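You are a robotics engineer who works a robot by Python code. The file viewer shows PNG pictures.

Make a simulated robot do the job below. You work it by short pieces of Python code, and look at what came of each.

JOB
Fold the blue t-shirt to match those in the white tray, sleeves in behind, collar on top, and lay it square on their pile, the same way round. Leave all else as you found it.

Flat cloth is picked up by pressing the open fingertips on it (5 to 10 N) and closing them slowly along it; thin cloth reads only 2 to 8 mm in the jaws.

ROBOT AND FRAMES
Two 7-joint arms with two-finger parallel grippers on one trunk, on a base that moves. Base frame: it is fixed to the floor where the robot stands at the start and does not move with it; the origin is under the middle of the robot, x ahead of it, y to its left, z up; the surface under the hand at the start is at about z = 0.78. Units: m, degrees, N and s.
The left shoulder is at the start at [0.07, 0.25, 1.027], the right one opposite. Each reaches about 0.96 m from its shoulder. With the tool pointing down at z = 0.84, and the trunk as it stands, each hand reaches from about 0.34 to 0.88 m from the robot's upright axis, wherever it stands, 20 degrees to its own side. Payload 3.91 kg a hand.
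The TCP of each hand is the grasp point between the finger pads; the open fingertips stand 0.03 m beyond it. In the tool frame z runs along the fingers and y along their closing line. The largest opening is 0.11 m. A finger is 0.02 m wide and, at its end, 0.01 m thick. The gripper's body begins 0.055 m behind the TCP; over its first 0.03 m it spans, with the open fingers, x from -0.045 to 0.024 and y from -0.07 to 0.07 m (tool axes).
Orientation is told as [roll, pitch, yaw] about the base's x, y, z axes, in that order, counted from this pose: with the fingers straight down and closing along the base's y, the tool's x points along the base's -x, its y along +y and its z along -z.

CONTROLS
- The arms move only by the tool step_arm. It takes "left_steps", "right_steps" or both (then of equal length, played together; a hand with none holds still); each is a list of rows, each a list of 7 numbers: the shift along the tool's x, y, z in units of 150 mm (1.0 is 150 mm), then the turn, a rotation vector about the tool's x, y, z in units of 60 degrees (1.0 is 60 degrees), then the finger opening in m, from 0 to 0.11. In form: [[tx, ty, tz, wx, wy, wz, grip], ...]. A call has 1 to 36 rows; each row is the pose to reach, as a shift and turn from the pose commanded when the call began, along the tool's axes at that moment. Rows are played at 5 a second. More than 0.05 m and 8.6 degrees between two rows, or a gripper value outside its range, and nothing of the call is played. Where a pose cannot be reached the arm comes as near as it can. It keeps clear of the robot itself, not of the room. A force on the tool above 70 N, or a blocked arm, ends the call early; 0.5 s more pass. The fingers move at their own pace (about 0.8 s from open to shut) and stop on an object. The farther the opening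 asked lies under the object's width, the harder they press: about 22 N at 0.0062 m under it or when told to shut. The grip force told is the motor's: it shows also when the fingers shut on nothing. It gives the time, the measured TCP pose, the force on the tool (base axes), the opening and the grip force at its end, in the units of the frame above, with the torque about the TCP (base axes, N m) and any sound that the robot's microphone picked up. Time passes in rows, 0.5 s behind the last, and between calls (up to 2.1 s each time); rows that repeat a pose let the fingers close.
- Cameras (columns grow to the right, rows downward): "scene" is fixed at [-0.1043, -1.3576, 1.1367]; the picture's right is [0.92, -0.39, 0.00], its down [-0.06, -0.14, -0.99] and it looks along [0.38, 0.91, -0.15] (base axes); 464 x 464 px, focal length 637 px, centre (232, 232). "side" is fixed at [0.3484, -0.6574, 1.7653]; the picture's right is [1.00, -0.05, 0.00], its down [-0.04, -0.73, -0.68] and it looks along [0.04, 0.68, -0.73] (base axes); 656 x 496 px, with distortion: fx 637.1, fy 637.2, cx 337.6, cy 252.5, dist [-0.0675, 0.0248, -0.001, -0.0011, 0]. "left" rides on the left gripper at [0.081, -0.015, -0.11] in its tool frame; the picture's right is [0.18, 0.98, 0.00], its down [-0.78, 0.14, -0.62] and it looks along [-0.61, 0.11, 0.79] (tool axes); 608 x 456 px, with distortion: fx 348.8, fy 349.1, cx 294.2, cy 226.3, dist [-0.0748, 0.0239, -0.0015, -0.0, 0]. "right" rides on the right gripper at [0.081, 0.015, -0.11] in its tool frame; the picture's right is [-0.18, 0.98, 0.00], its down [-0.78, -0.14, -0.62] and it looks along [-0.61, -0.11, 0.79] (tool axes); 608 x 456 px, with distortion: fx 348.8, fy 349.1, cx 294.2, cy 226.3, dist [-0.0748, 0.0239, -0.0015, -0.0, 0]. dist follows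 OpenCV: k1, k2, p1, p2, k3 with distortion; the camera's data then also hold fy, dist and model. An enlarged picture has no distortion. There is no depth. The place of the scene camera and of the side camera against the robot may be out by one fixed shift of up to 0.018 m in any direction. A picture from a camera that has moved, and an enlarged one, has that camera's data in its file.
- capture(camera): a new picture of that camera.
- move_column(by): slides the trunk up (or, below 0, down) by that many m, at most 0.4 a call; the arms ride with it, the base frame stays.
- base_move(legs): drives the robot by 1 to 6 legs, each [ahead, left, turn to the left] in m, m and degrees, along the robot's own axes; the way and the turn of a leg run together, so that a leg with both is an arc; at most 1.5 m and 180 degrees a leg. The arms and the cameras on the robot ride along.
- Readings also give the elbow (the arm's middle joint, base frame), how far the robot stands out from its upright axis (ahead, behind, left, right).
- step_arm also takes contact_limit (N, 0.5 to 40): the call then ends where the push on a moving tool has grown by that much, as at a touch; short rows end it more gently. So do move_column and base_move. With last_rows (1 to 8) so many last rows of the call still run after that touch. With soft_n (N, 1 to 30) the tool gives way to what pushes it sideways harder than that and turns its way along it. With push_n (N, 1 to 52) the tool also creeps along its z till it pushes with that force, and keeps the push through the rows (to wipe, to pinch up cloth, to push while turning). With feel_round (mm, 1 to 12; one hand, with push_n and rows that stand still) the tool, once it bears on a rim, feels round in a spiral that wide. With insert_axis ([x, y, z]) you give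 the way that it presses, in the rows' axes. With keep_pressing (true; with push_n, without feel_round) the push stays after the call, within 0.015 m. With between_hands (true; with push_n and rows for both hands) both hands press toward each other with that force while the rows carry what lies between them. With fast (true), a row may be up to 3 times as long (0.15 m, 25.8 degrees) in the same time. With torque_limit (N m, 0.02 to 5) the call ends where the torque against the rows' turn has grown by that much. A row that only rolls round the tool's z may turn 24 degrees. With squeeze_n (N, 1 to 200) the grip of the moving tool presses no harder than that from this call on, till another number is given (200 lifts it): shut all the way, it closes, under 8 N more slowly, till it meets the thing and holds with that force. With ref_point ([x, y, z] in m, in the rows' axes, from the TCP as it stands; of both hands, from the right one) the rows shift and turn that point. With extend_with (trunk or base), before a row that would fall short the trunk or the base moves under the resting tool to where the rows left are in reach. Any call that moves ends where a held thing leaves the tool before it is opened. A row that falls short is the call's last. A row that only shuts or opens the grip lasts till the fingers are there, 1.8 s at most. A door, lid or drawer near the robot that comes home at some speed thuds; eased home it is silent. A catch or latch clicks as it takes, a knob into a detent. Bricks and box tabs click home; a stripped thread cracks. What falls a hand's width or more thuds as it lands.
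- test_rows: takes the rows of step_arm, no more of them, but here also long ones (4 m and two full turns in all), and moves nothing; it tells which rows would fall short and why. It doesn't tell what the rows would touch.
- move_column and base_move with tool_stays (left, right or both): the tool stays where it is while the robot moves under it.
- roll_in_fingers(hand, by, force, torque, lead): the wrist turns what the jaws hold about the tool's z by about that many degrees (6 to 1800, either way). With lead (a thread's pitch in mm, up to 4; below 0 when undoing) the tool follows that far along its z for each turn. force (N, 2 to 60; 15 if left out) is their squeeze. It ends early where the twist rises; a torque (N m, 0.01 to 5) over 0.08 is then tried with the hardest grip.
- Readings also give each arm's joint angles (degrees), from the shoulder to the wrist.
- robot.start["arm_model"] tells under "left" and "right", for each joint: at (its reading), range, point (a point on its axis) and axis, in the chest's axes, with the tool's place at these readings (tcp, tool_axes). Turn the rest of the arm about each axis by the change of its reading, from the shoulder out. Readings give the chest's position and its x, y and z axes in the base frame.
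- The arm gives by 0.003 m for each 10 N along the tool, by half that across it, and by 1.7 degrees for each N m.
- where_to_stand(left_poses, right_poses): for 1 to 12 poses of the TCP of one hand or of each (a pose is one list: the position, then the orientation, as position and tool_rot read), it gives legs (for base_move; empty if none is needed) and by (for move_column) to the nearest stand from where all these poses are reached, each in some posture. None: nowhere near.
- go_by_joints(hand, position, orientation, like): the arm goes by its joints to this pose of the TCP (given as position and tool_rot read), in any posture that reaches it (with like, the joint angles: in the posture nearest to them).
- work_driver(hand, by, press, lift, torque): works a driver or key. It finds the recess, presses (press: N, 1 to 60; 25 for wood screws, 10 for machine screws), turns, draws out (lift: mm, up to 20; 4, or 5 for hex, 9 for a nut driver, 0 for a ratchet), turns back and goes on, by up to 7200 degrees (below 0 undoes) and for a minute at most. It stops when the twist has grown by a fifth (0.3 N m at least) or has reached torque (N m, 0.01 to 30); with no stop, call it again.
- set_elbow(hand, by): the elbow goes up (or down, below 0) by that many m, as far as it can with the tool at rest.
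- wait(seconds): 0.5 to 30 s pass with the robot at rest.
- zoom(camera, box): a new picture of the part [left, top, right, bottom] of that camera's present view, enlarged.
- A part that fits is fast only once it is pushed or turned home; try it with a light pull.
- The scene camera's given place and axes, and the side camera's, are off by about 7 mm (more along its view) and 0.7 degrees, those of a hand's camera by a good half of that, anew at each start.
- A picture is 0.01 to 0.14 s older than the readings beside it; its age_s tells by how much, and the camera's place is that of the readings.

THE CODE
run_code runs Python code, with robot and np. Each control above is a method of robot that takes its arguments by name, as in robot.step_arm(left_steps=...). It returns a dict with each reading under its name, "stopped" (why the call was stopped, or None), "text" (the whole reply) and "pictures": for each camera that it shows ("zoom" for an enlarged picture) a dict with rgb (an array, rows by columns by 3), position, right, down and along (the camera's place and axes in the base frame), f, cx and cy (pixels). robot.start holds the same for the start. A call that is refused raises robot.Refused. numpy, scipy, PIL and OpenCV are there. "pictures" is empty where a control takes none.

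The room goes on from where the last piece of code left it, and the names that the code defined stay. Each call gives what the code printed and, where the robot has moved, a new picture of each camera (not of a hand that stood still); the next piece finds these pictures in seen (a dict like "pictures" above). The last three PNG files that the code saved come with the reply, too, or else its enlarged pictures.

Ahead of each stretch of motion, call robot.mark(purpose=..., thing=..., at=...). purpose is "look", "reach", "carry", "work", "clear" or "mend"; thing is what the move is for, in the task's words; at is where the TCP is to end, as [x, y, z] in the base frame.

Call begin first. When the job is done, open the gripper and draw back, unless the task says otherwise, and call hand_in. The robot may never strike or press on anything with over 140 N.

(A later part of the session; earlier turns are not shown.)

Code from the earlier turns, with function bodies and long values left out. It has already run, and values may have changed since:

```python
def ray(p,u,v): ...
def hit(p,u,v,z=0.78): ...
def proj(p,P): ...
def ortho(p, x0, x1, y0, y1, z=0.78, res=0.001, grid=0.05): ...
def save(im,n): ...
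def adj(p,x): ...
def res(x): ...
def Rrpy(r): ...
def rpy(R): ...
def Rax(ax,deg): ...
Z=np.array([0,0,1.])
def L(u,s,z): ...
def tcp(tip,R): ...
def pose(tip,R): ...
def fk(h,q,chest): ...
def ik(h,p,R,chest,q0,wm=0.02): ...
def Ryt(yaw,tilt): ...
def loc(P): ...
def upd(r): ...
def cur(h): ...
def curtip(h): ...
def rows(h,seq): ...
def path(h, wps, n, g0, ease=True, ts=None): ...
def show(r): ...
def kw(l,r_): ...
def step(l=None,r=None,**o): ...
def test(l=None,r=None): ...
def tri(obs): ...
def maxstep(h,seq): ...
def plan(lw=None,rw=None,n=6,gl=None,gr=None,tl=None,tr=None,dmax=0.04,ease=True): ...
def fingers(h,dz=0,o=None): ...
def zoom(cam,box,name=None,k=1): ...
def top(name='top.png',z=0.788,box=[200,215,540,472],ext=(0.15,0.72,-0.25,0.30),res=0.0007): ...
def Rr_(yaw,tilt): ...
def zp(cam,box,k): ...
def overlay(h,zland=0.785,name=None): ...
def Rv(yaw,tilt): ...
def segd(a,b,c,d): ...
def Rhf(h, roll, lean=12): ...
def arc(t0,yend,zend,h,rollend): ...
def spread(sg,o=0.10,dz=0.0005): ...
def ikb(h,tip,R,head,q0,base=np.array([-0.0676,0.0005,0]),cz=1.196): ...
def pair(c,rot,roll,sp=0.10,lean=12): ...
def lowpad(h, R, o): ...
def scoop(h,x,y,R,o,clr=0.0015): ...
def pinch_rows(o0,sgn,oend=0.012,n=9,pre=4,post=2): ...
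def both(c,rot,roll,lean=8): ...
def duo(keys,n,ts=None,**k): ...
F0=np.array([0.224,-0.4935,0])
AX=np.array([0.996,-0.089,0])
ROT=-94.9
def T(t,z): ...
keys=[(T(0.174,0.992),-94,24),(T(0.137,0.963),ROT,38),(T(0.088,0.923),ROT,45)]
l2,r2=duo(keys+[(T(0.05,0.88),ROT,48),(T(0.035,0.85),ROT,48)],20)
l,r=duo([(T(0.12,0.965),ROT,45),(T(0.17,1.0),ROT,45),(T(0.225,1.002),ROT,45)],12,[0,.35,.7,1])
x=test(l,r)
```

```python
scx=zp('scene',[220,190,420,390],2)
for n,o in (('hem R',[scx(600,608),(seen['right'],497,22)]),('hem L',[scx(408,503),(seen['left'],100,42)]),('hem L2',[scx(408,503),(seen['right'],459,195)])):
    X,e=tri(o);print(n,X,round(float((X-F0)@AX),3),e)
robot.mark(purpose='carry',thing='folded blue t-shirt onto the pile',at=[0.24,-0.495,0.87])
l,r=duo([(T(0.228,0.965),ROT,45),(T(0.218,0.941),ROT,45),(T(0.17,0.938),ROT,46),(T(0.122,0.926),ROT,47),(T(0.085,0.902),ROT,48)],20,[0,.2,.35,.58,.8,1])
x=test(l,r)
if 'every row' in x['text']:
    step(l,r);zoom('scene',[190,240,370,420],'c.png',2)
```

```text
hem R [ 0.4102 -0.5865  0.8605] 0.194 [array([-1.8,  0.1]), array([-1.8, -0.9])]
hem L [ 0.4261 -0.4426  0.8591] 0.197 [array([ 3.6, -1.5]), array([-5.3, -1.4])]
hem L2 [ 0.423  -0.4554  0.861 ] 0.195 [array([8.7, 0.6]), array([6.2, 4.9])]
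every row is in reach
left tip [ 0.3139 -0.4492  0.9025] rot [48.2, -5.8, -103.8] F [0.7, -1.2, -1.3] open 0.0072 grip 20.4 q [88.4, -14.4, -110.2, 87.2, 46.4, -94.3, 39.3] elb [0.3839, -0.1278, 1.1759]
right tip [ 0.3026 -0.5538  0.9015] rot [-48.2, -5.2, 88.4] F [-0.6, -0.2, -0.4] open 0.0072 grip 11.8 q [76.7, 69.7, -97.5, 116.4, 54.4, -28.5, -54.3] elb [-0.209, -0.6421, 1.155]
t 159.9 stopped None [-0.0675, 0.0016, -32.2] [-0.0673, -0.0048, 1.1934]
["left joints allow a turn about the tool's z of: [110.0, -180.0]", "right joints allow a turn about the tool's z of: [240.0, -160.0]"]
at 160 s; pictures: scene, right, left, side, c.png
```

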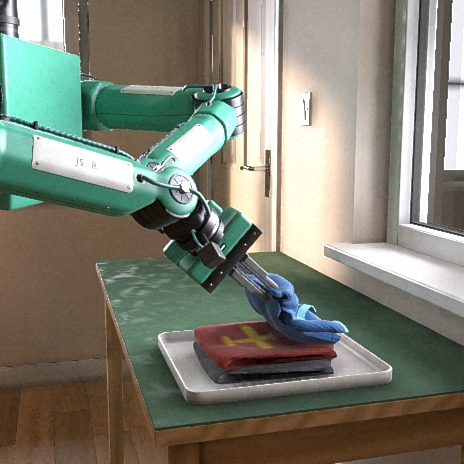

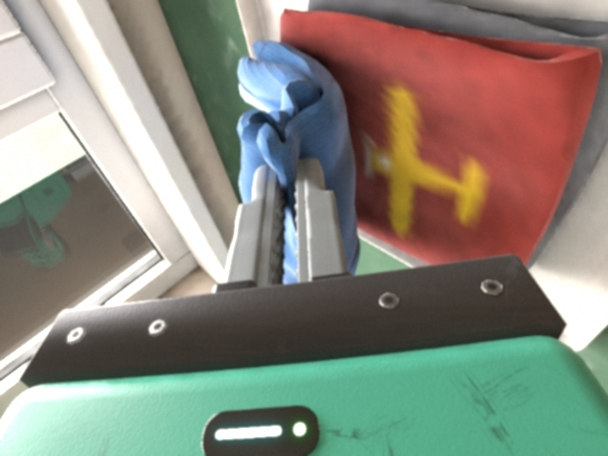

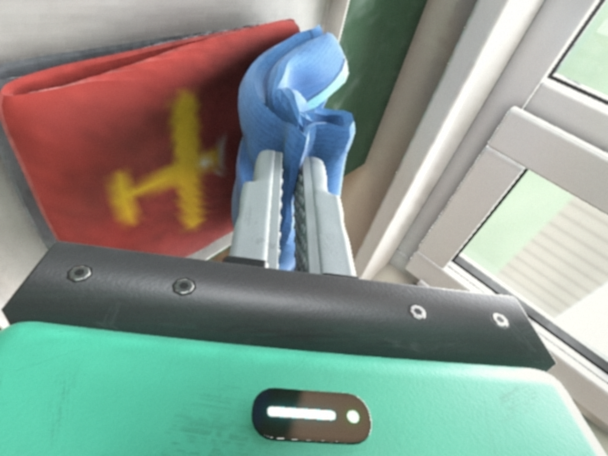

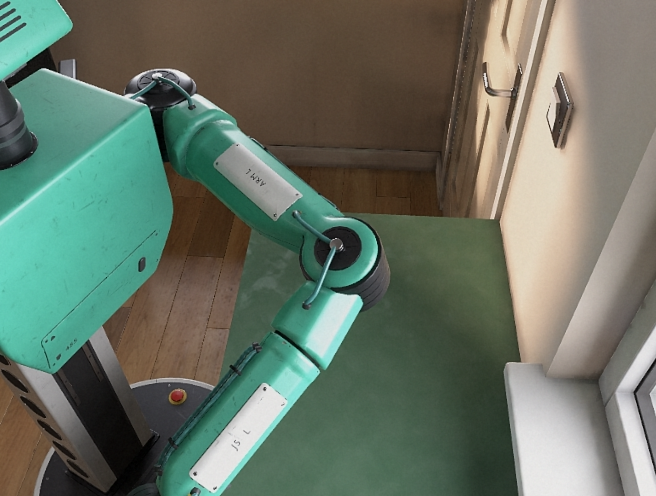

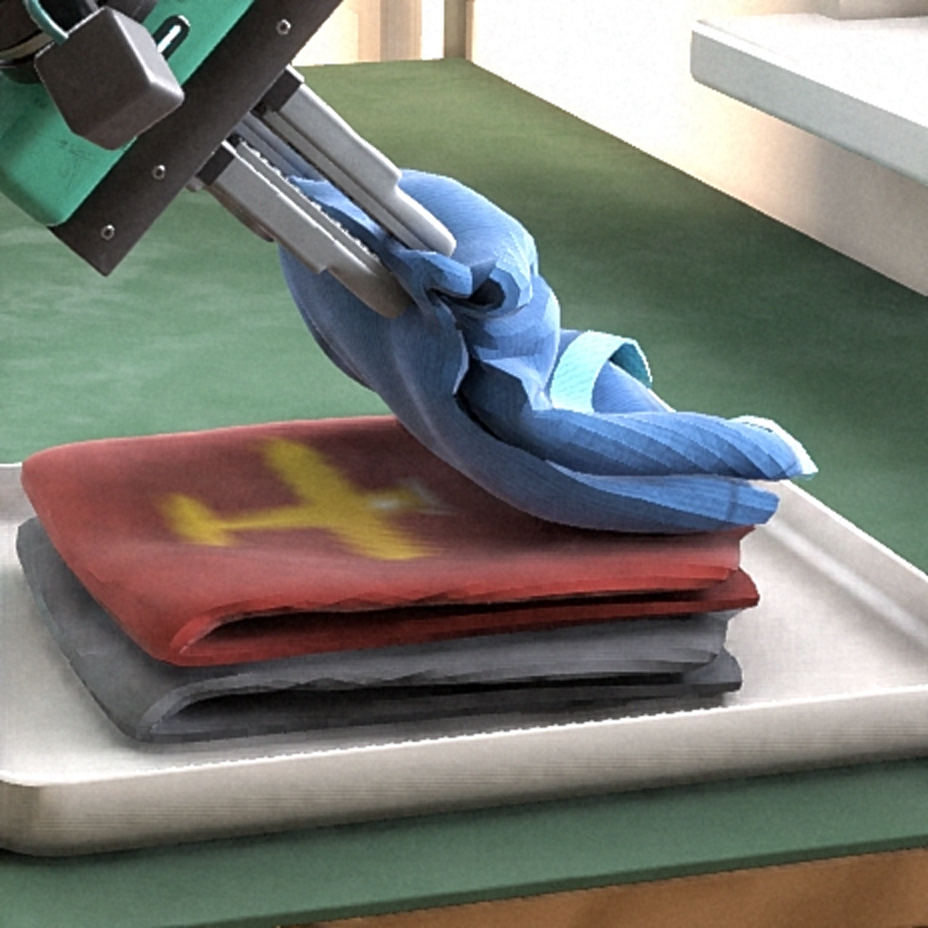

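```python
l,r=duo([(T(0.058,0.876),ROT,49),(T(0.043,0.851),ROT,50)],8,[0,.55,1])
x=test(l,r)
if 'every row' in x['text']:
    step(l,r);zoom('scene',[180,250,350,420],'c.png',2)
```

```text
every row is in reach
left tip [ 0.2729 -0.4453  0.8524] rot [50.7, -5.0, -103.9] F [1.2, -1.0, -1.1] open 0.0072 grip 19.3 q [83.1, -20.2, -115.5, 84.1, 43.2, -96.4, 44.1] elb [0.3499, -0.1511, 1.1418]
right tip [ 0.262  -0.5486  0.8501] rot [-50.1, -5.5, 88.3] F [-0.7, -0.5, 0.2] open 0.0072 grip 12.3 q [65.5, 73.3, -95.5, 117.6, 38.6, -21.3, -45.3] elb [-0.2411, -0.633, 1.1379]
t 162.0 stopped None [-0.0675, 0.0016, -32.2] [-0.0675, -0.0045, 1.1948]
["left joints allow a turn about the tool's z of: [220.0, -170.0]", "right joints allow a turn about the tool's z of: [310.0, -190.0]"]
at 162 s; pictures: scene, right, left, side, c.png
```

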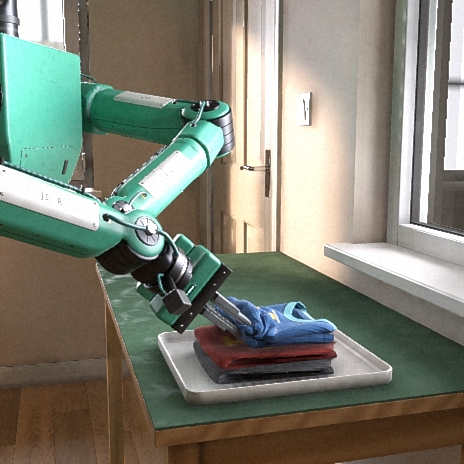

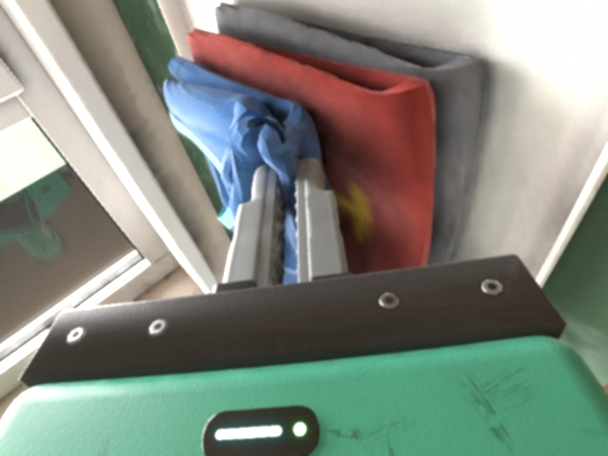

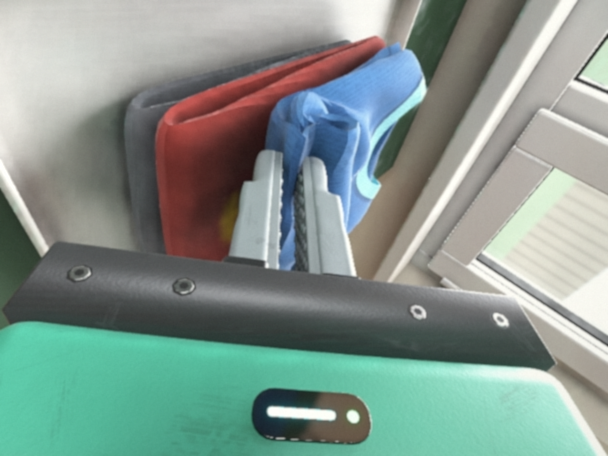

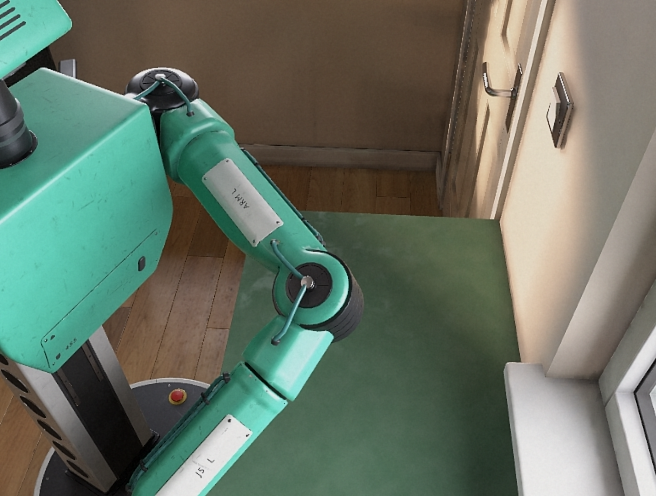

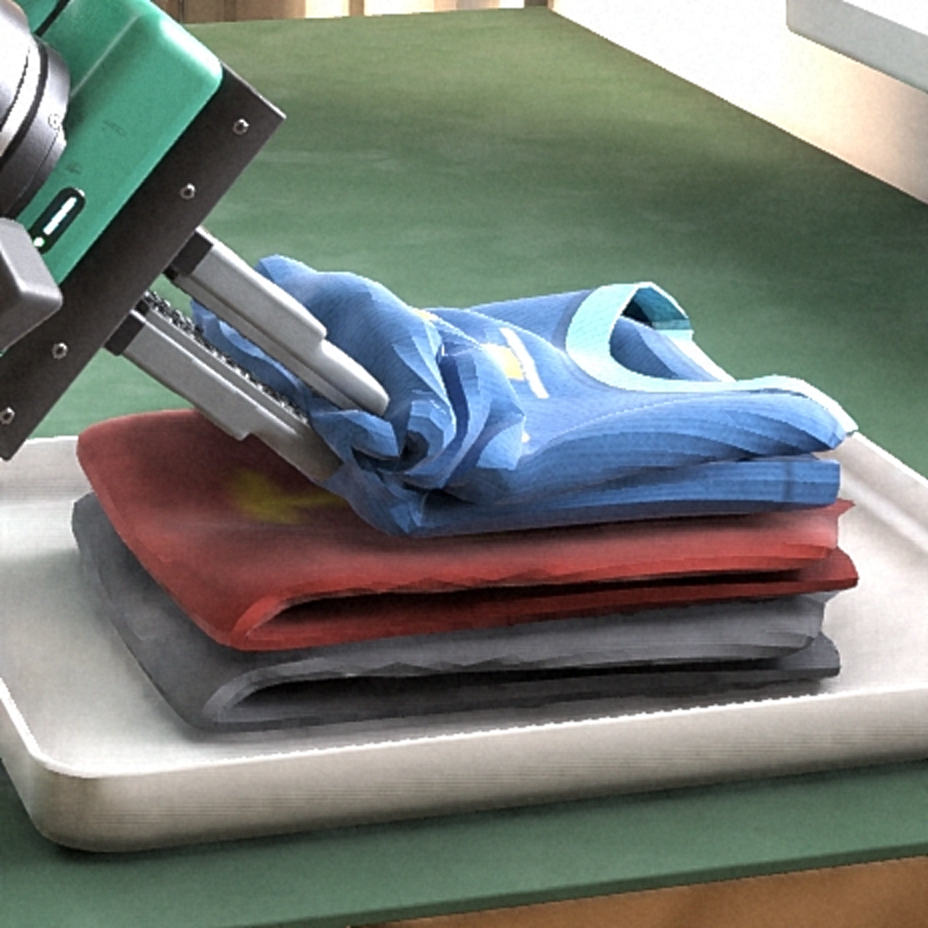

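```python
robot.mark(purpose='clear',thing='blue t-shirt on the pile',at=[0.215,-0.493,0.895])
def withg(keys,gs,n,ts,**k):
    w=[both(*q) for q in keys]
    return plan([(a[0],a[1],g) for (a,b),g in zip(w,gs)],[(b[0],b[1],g) for (a,b),g in zip(w,gs)],n=n,tl=ts,tr=ts,**k)
l,r=withg([(T(0.036,0.850),ROT,50),(T(0.030,0.856),ROT,49),(T(0.012,0.868),ROT,42),(T(0.005,0.885),ROT,30)],[0,0.035,0.04,0.04],11,[0,.18,.45,.72,1],gl=0,gr=0,ease=False)
x=test(l,r)
if 'every row' in x['text']:
    step(l,r);zoom('scene',[180,250,350,420],'c.png',2)
```

```text
every row is in reach
left tip [ 0.2349 -0.4424  0.885 ] rot [30.0, -6.6, -101.7] F [1.1, -0.6, -0.6] open 0.0391 grip 0.1 q [83.4, -14.9, -102.0, 88.2, 55.7, -92.4, 38.5] elb [0.3792, -0.129, 1.146]
right tip [ 0.2226 -0.5463  0.8833] rot [-30.3, -6.5, 86.4] F [-0.8, -0.5, -0.3] open 0.0388 grip 0.0 q [82.0, 74.5, -100.9, 121.0, 71.7, -44.7, -65.2] elb [-0.24, -0.6367, 1.173]
t 164.7 stopped None [-0.0675, 0.0016, -32.2] [-0.0671, -0.0045, 1.1938]
["left joints allow a turn about the tool's z of: [210.0, -160.0]", "right joints allow a turn about the tool's z of: [240.0, -110.0]"]
at 165 s; pictures: scene, right, left, side, c.png
```

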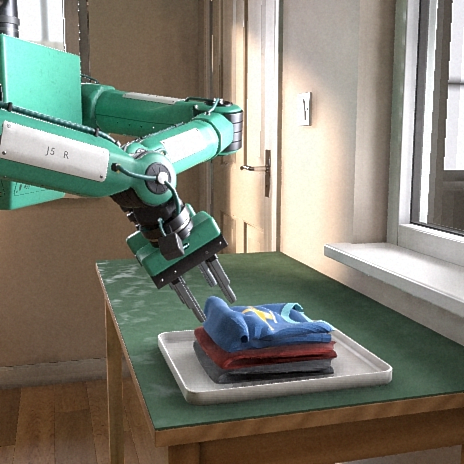

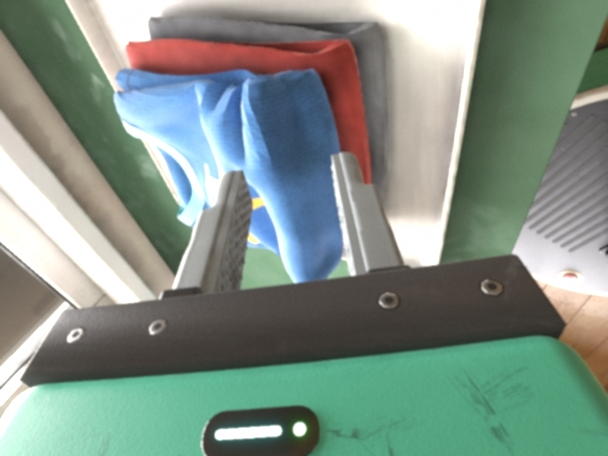

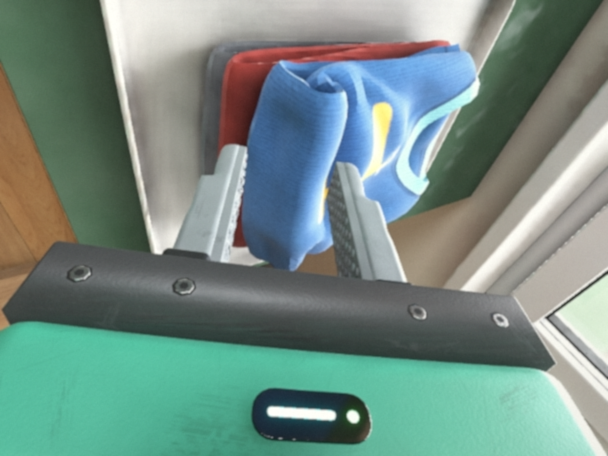

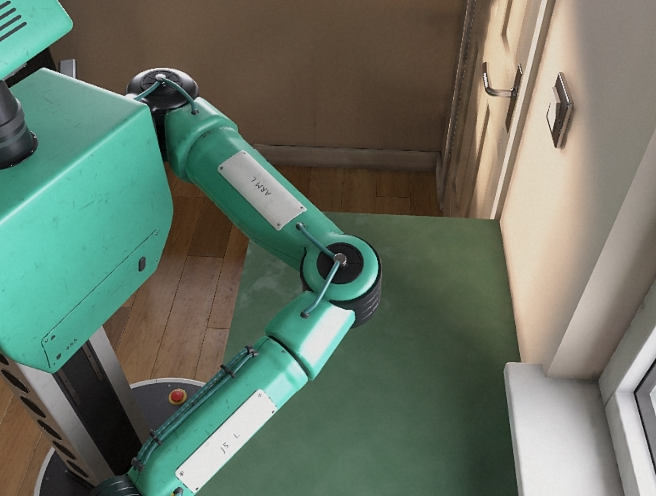

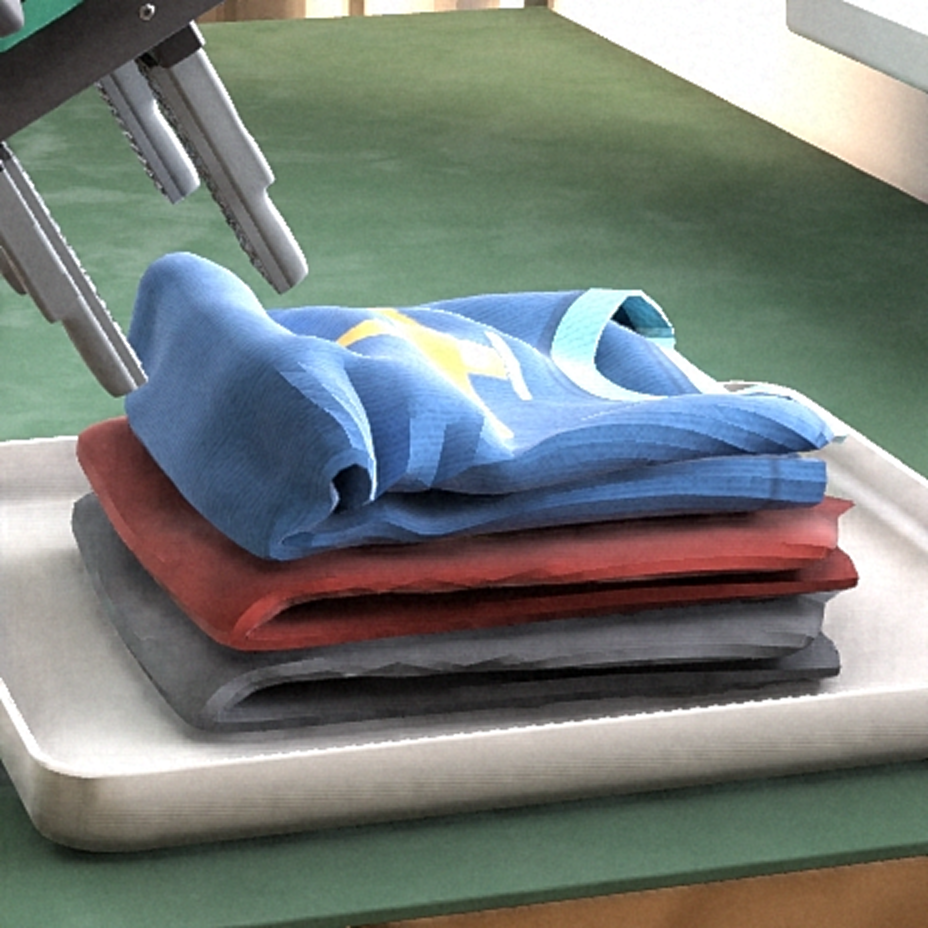

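```python
robot.mark(purpose='work',thing='smooth the fold end of the blue t-shirt on the pile',at=[0.32,-0.502,0.86])
offL=np.array([-0.044,0.001,0.001]);offR=-offL
l,r=withg([(T(0.045,0.897),ROT,12,10),(T(0.092,0.882),ROT,-5,11),(T(0.098,0.848),ROT,-6,11)],[0.02,0,0],11,[0,.35,.72,1],gl=0.04,gr=0.04)
x=test(l,r)
if 'every row' in x['text']:
    step(l,r)
    l,r=duo([(T(0.098,0.820),ROT,-6,11)],8,ease=False)
    step(l,r,contact_limit=2.5);zoom('scene',[180,250,350,420],'c.png',2)
```

```text
every row is in reach
left tip [ 0.3263 -0.4583  0.8499] rot [-5.9, -11.1, -96.6] F [1.2, -0.8, 1.0] open 0.0 grip 17.8 q [73.5, -1.4, -86.8, 72.4, 77.3, -76.5, 7.8] elb [0.4321, -0.054, 1.0841]
right tip [ 0.3171 -0.5459  0.8472] rot [6.0, -11.0, 81.3] F [0.0, 0.0, -0.3] open 0.0 grip 17.0 q [84.5, 43.3, -101.0, 84.8, 99.6, -77.4, -74.7] elb [-0.0241, -0.63, 1.1631]
t 167.4 stopped None [-0.0675, 0.0016, -32.2] [-0.0658, -0.0041, 1.1955]
["left joints allow a turn about the tool's z of: [180.0, -170.0]", "right joints allow a turn about the tool's z of: [250.0, -90.0]"]
left tip [ 0.3259 -0.4585  0.8383] rot [-5.9, -11.0, -96.7] F [0.3, 0.5, 2.2] open 0.0 grip 17.2 q [72.6, -1.6, -87.1, 71.7, 76.5, -75.8, 7.4] elb [0.4289, -0.0539, 1.0769]
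right tip [ 0.3169 -0.5461  0.8367] rot [6.0, -11.0, 81.3] F [0.3, -0.4, 2.0] open 0.0 grip 17.6 q [83.4, 43.1, -100.9, 84.2, 99.0, -76.7, -75.0] elb [-0.0231, -0.629, 1.1569]
t 168.9 stopped stopped in row 5 (right hand): the force on the tool changed by as much as was asked; the commanded pose now lies on the row's line, as far along as the tool got [-0.0675, 0.0016, -32.2] [-0.0658, -0.0039, 1.1954]
["left joints allow a turn about the tool's z of: [180.0, -170.0]", "right joints allow a turn about the tool's z of: [250.0, -90.0]", "stopped in row 5 (right hand): the force on the tool changed by as much as was asked; the commanded pose now lies on the row's line, as far along as the tool got"]
at 169 s; pictures: scene, right, left, side, c.png
```

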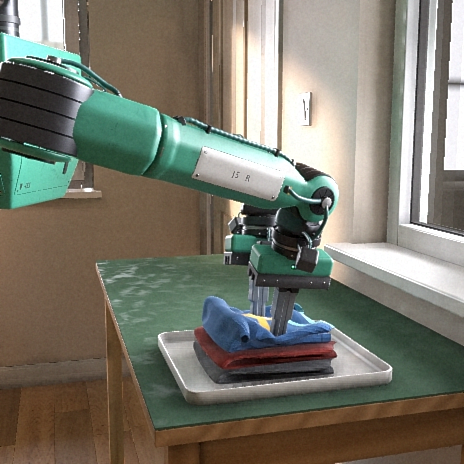

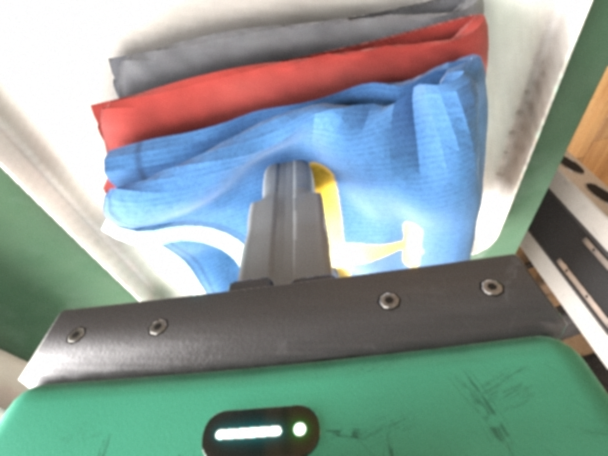

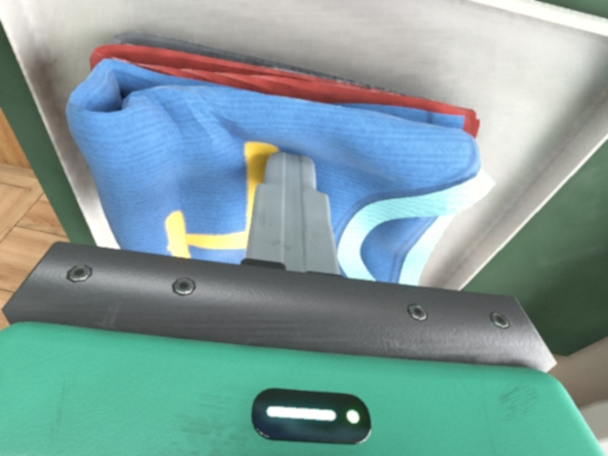

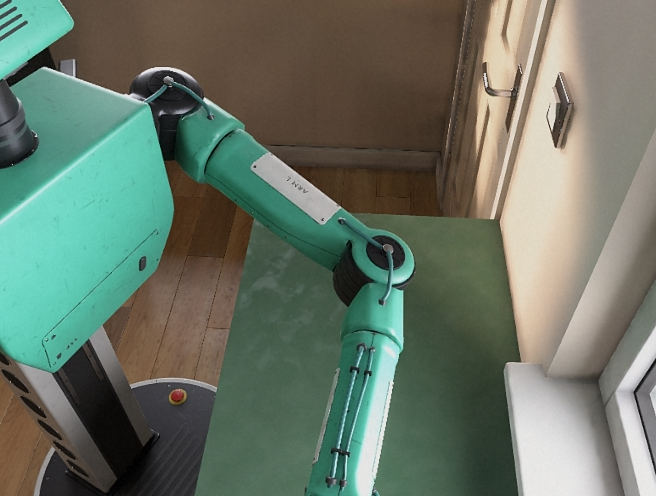

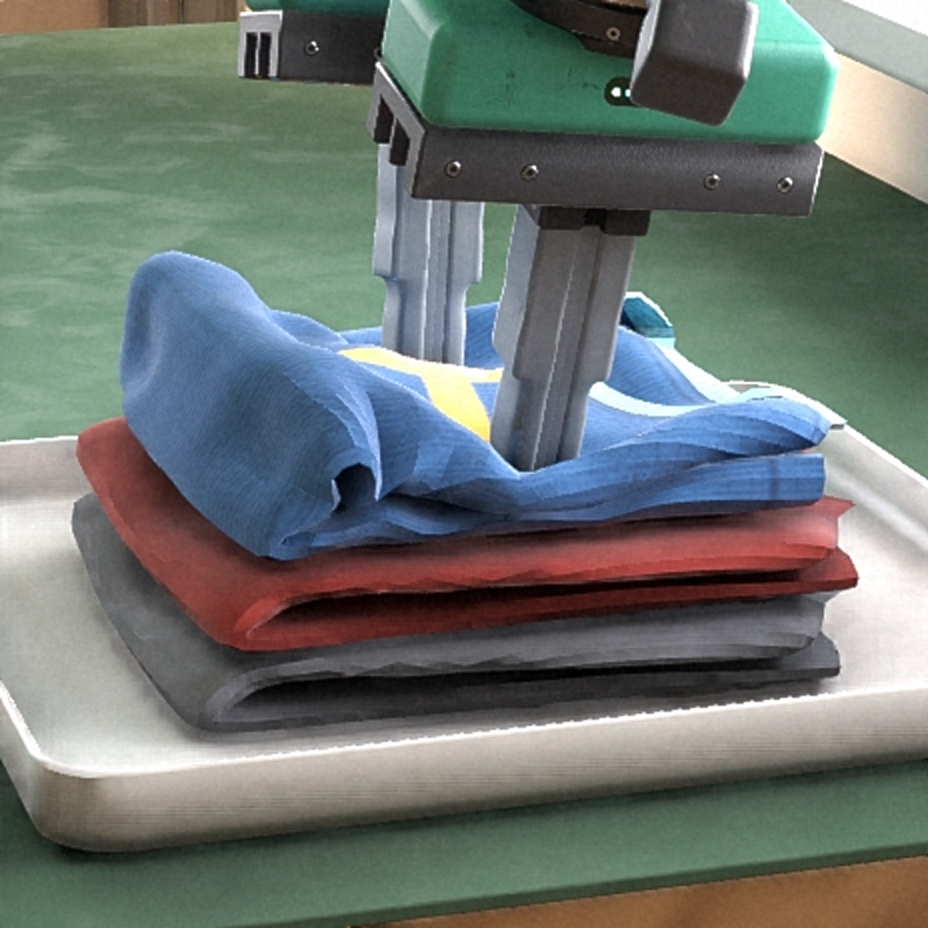

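```python
n=14
x=upd(robot.step_arm(left_steps=spread(-1,0.108,0.0003),right_steps=spread(1,0.108,0.0003)));show(x)
zoom('scene',[180,250,350,420],'c.png',2)
```

```text
left tip [ 0.2735 -0.4514  0.844 ] rot [-5.7, -11.0, -96.7] F [0.6, 0.2, 1.5] open 0.1056 grip 0.3 q [71.9, -2.9, -87.8, 78.0, 74.0, -77.0, 15.2] elb [0.423, -0.0601, 1.0731]
right tip [ 0.264  -0.5386  0.8423] rot [5.7, -11.1, 81.0] F [1.2, -0.1, 1.5] open 0.1083 grip 0.3 q [83.3, 50.8, -100.7, 94.9, 96.8, -75.9, -71.5] elb [-0.075, -0.6421, 1.161]
t 172.4 stopped None [-0.0674, 0.0016, -32.2] [-0.0661, -0.004, 1.1955]
["left joints allow a turn about the tool's z of: [180.0, -170.0]", "right joints allow a turn about the tool's z of: [240.0, -100.0]"]
at 173 s; pictures: scene, right, left, side, c.png
```

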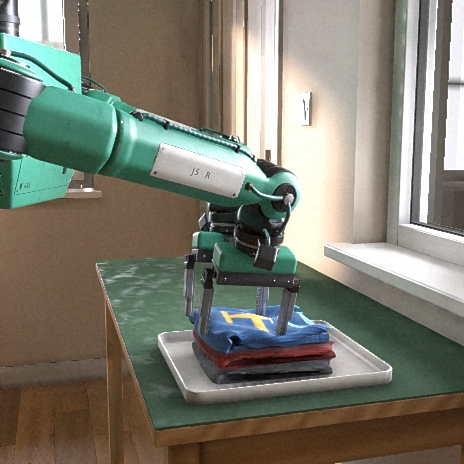

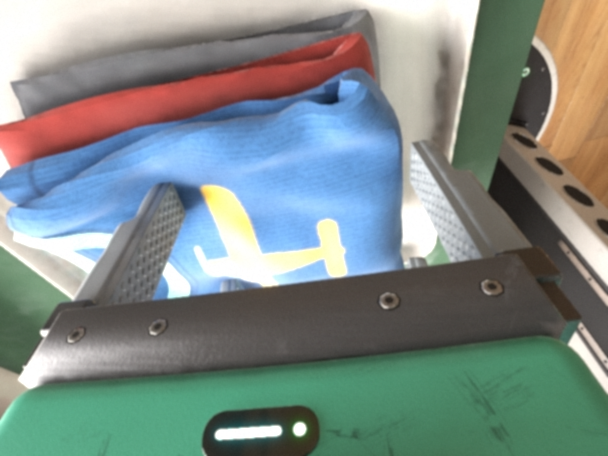

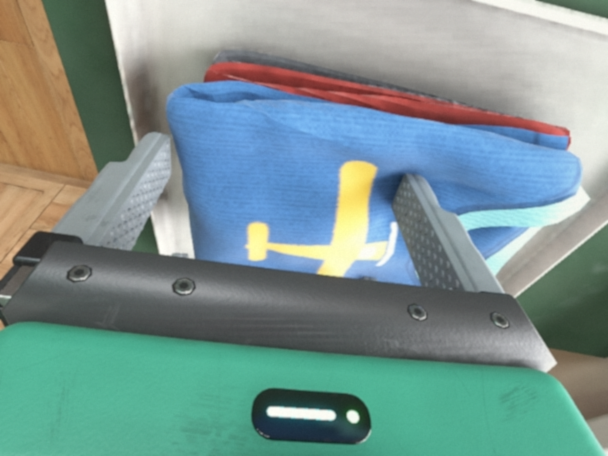

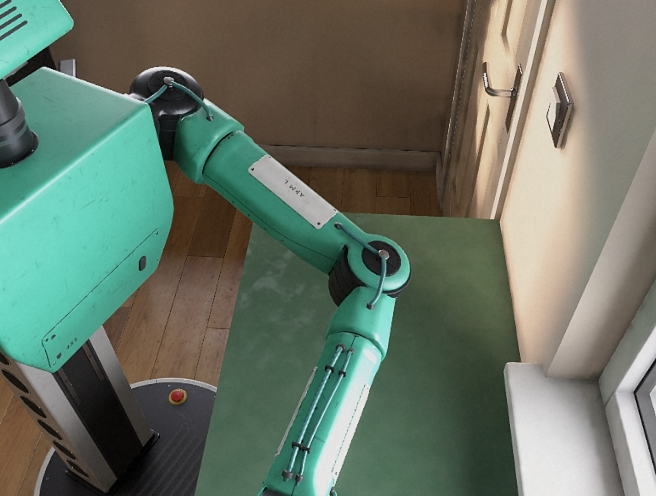

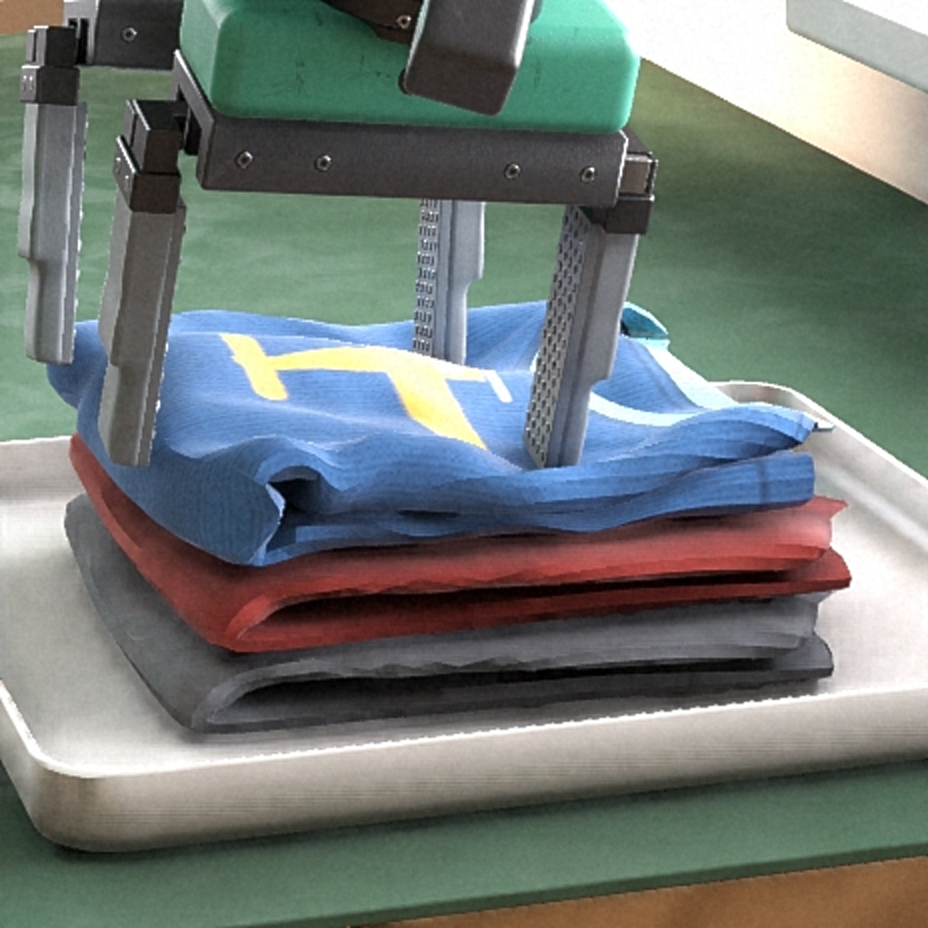

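```python
robot.mark(purpose='clear',thing='blue t-shirt on the pile',at=[0.30,-0.50,1.05])
tL=curtip('left');tR=curtip('right');RL_=cur('left')[1];RR_=cur('right')[1]
lw=[(tL+[0.002,0,0.035],RL_,0.108),(tL+[0.045,0.0,0.19],Rax(Z,ROT)@Rhf('left',0,7),0.11)]
rw=[(tR+[0.002,0,0.035],RR_,0.108),(tR+[0.045,-0.03,0.19],Rax(Z,ROT)@Rhf('right',0,7),0.11)]
l,r=plan(lw,rw,n=10,tl=[0,.25,1],tr=[0,.25,1])
x=test(l,r)
if 'every row' in x['text']:
    x=step(l,r);zoom('scene',[180,260,350,430],'c.png',2)
    pl=robot.capture(camera='left')['pictures']['left'];pr=robot.capture(camera='right')['pictures']['right']
    save(ortho(pl,0.15,0.5,-0.65,-0.33,z=0.845,res=0.0004),'a.png');save(ortho(pr,0.15,0.5,-0.65,-0.33,z=0.842,res=0.0004),'b.png')
```

```text
every row is in reach
left tip [ 0.3191 -0.4512  1.0329] rot [-0.6, -7.2, -97.3] F [-0.2, 0.2, 0.2] open 0.1087 grip 0.1 q [88.5, -3.4, -79.1, 76.6, 84.5, -93.1, 14.1] elb [0.4368, -0.0739, 1.189]
right tip [ 0.31   -0.5678  1.0309] rot [0.5, -7.1, 82.2] F [0.1, -0.2, 0.2] open 0.1079 grip 0.1 q [98.9, 48.8, -94.5, 91.7, 102.6, -90.1, -71.4] elb [-0.062, -0.6389, 1.238]
t 175.9 stopped None [-0.0675, 0.0016, -32.2] [-0.066, -0.0043, 1.1958]
["left joints allow a turn about the tool's z of: [180.0, -160.0]", "right joints allow a turn about the tool's z of: [260.0, -100.0]"]
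at 176 s; pictures: scene, right, left, side, c.png, a.png, b.png
```

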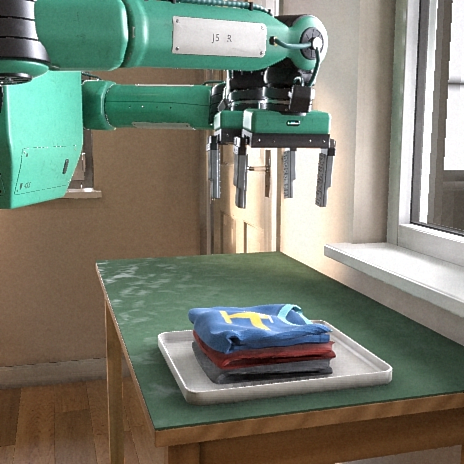

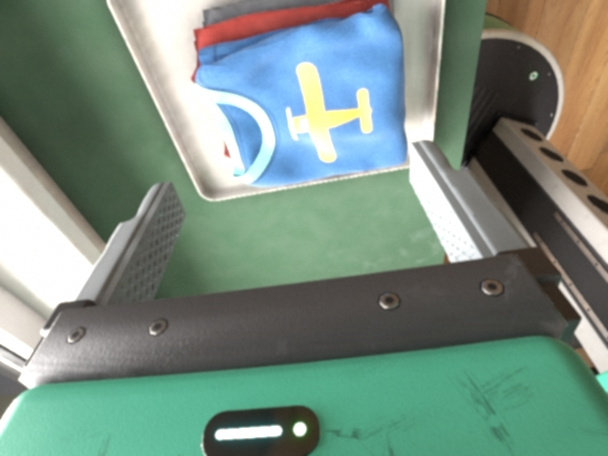

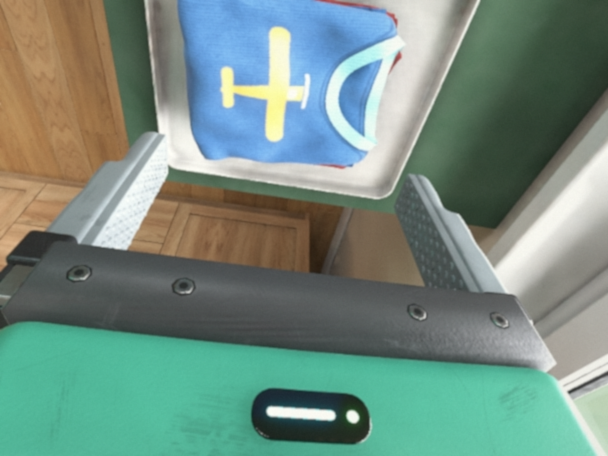

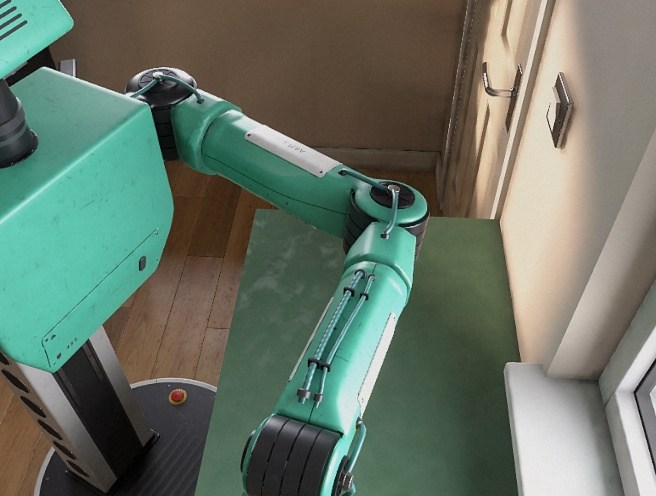

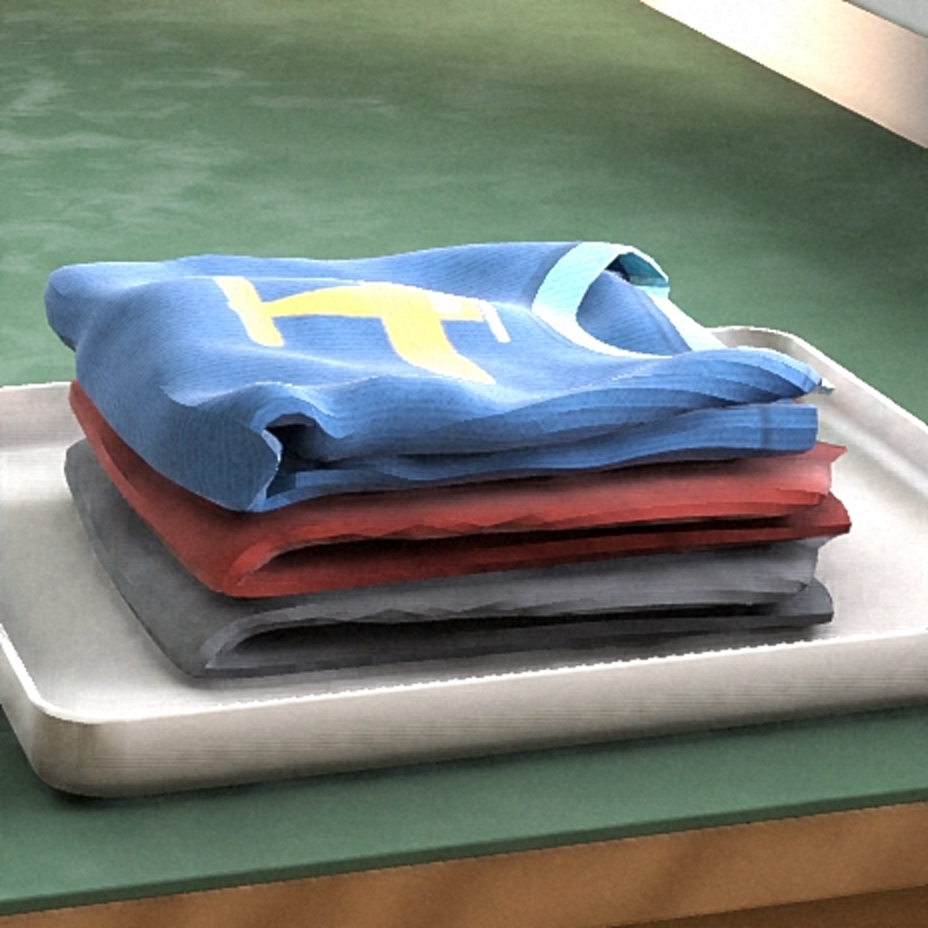

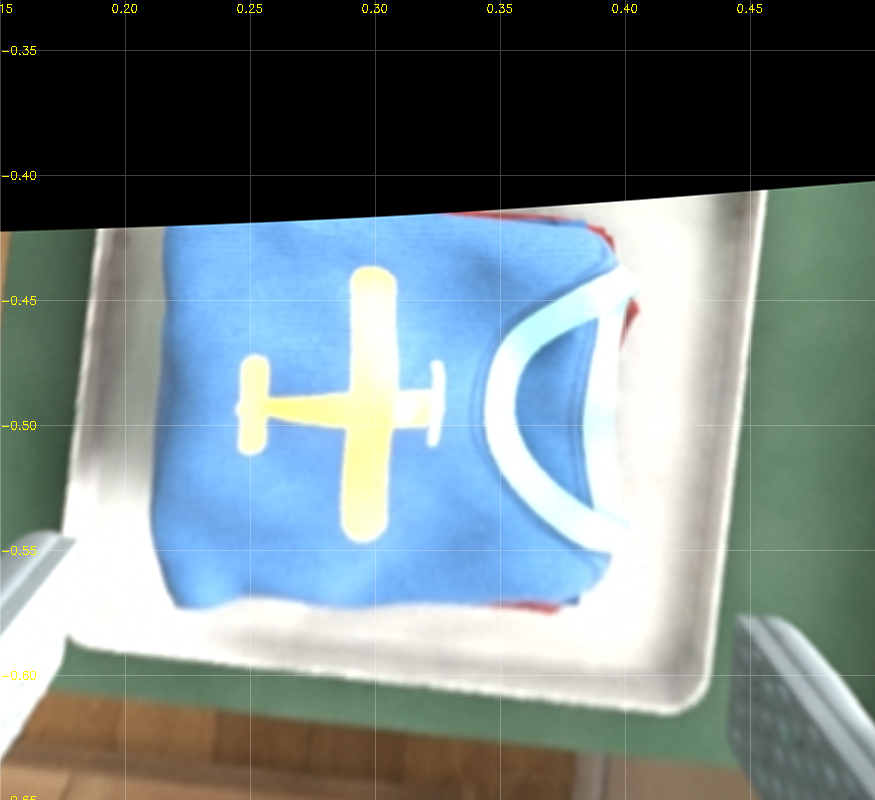

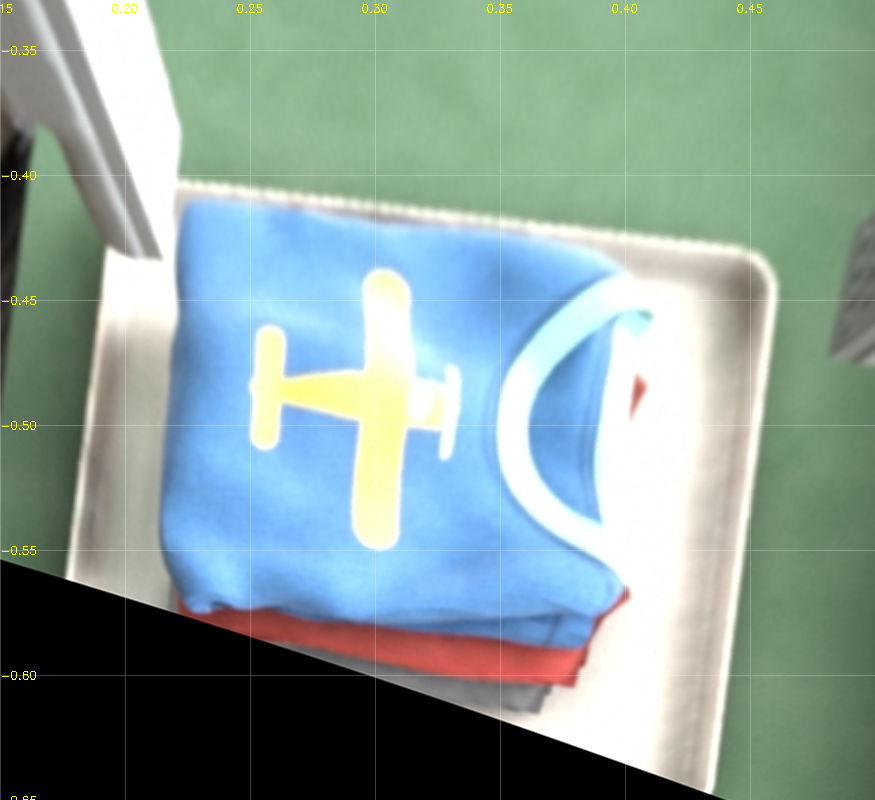

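```python
scx=zp('scene',[180,260,350,430],2)
Lc=seen['left'];Rc=seen['right']
for n,o in dict(tailL=[(Lc,227,67),(Rc,367,133)],tailR=[(Lc,228,107),(Rc,363,88)],wingL=[(Lc,280,27),(Rc,329,162)],wingR=[(Lc,274,141),(Rc,306,62)],
  neck=[(Lc,325,97),(Rc,275,135)],tipL=[(Lc,404,46),(Rc,239,182)],prop=[(Lc,307,91),(Rc,289,124)]).items(): print(n,tri(o))
print('fold left top',tri([(Rc,406,163),scx(60,270)]))
print('fold right curl',tri([(Rc,378,6),scx(295,413)]))
zoom('right',[170,0,430,195],'a.png',1.7);zoom('left',[160,0,420,195],'b.png',1.7)
```

```text
tailL (array([ 0.2573, -0.4686,  0.8562]), [array([2.8, 0.4]), array([ 2.5, -0.2])])
tailR (array([ 0.2526, -0.5106,  0.8465]), [array([1.9, 0.2]), array([ 1.9, -0.2])])
wingL (array([ 0.3021, -0.4379,  0.8425]), [array([3.2, 0.7]), array([ 2.4, -0.4])])
wingR (array([ 0.2968, -0.5483,  0.8418]), [array([1.2, 0.2]), array([ 1.4, -0.3])])
neck (array([ 0.3452, -0.4932,  0.8507]), [array([2.4, 0.6]), array([ 2.2, -0.6])])
tipL (array([ 0.4075, -0.4458,  0.8425]), [array([1.2, 0.4]), array([ 0.9, -0.3])])
prop (array([ 0.3292, -0.4938,  0.8389]), [array([3.1, 0.7]), array([ 2.9, -0.6])])
fold left top (array([ 0.2253, -0.4171,  0.8522]), [array([-0.3, -0.1]), array([-0.4, -0.3])])
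fold right curl (array([ 0.2324, -0.5775,  0.8564]), [array([-0.7, -0.1]), array([-1.1, -0.4])])
at 176 s; pictures: a.png, b.png
```

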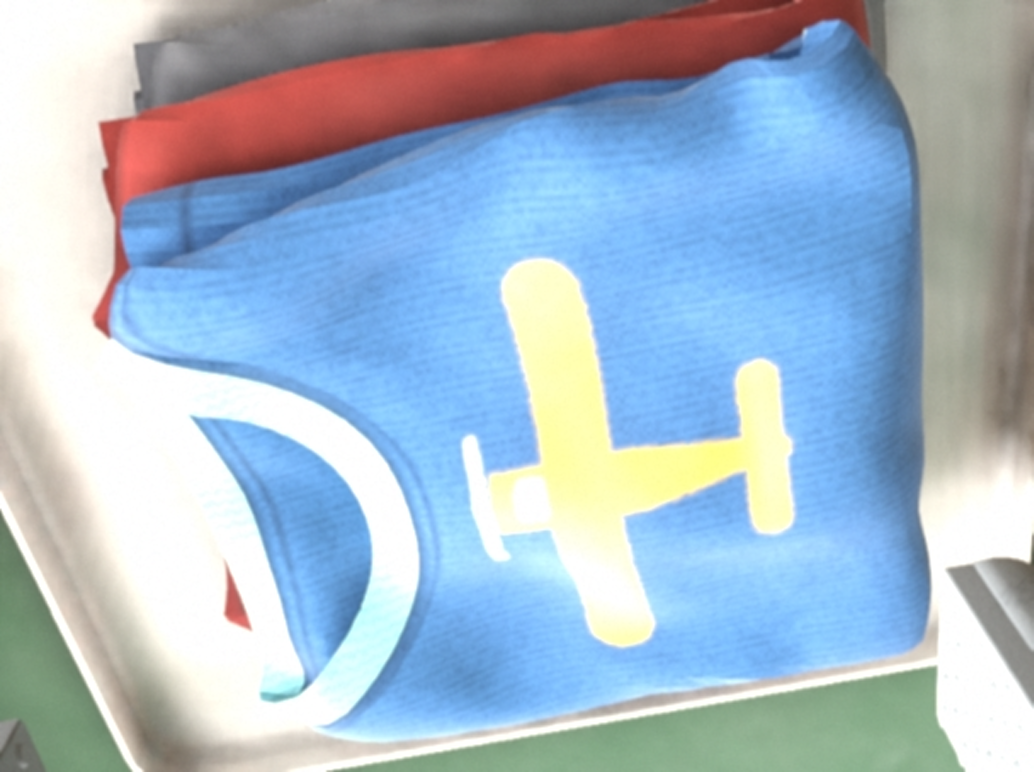

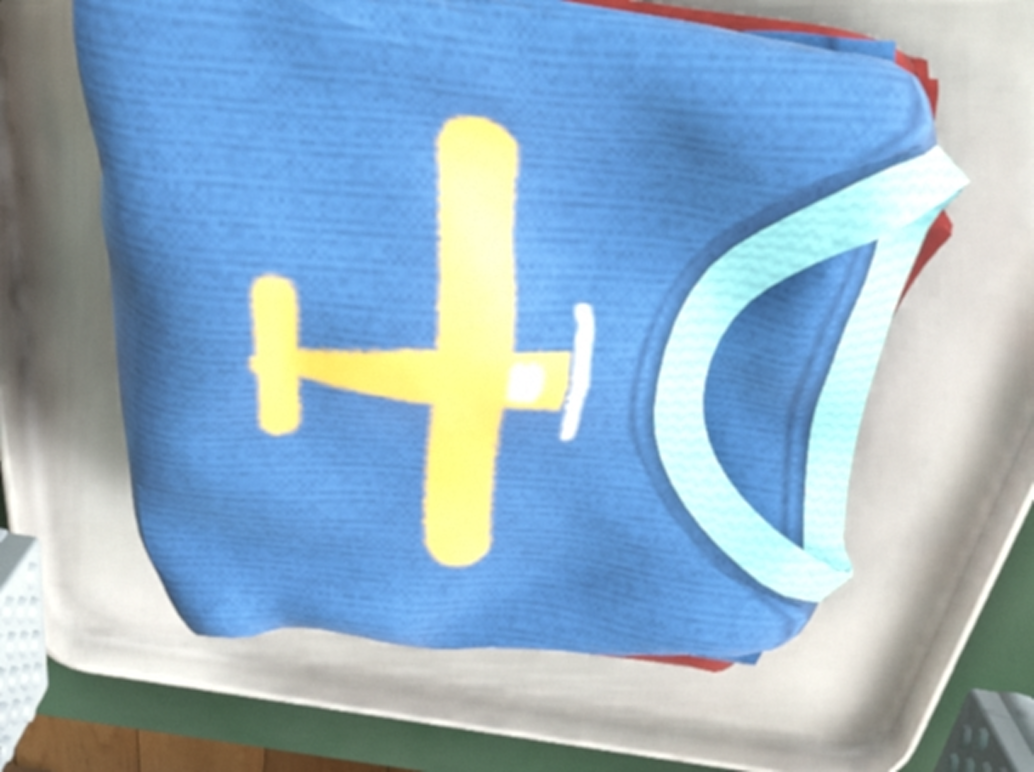

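Request:
hand_in()

```text
Handed in.
```

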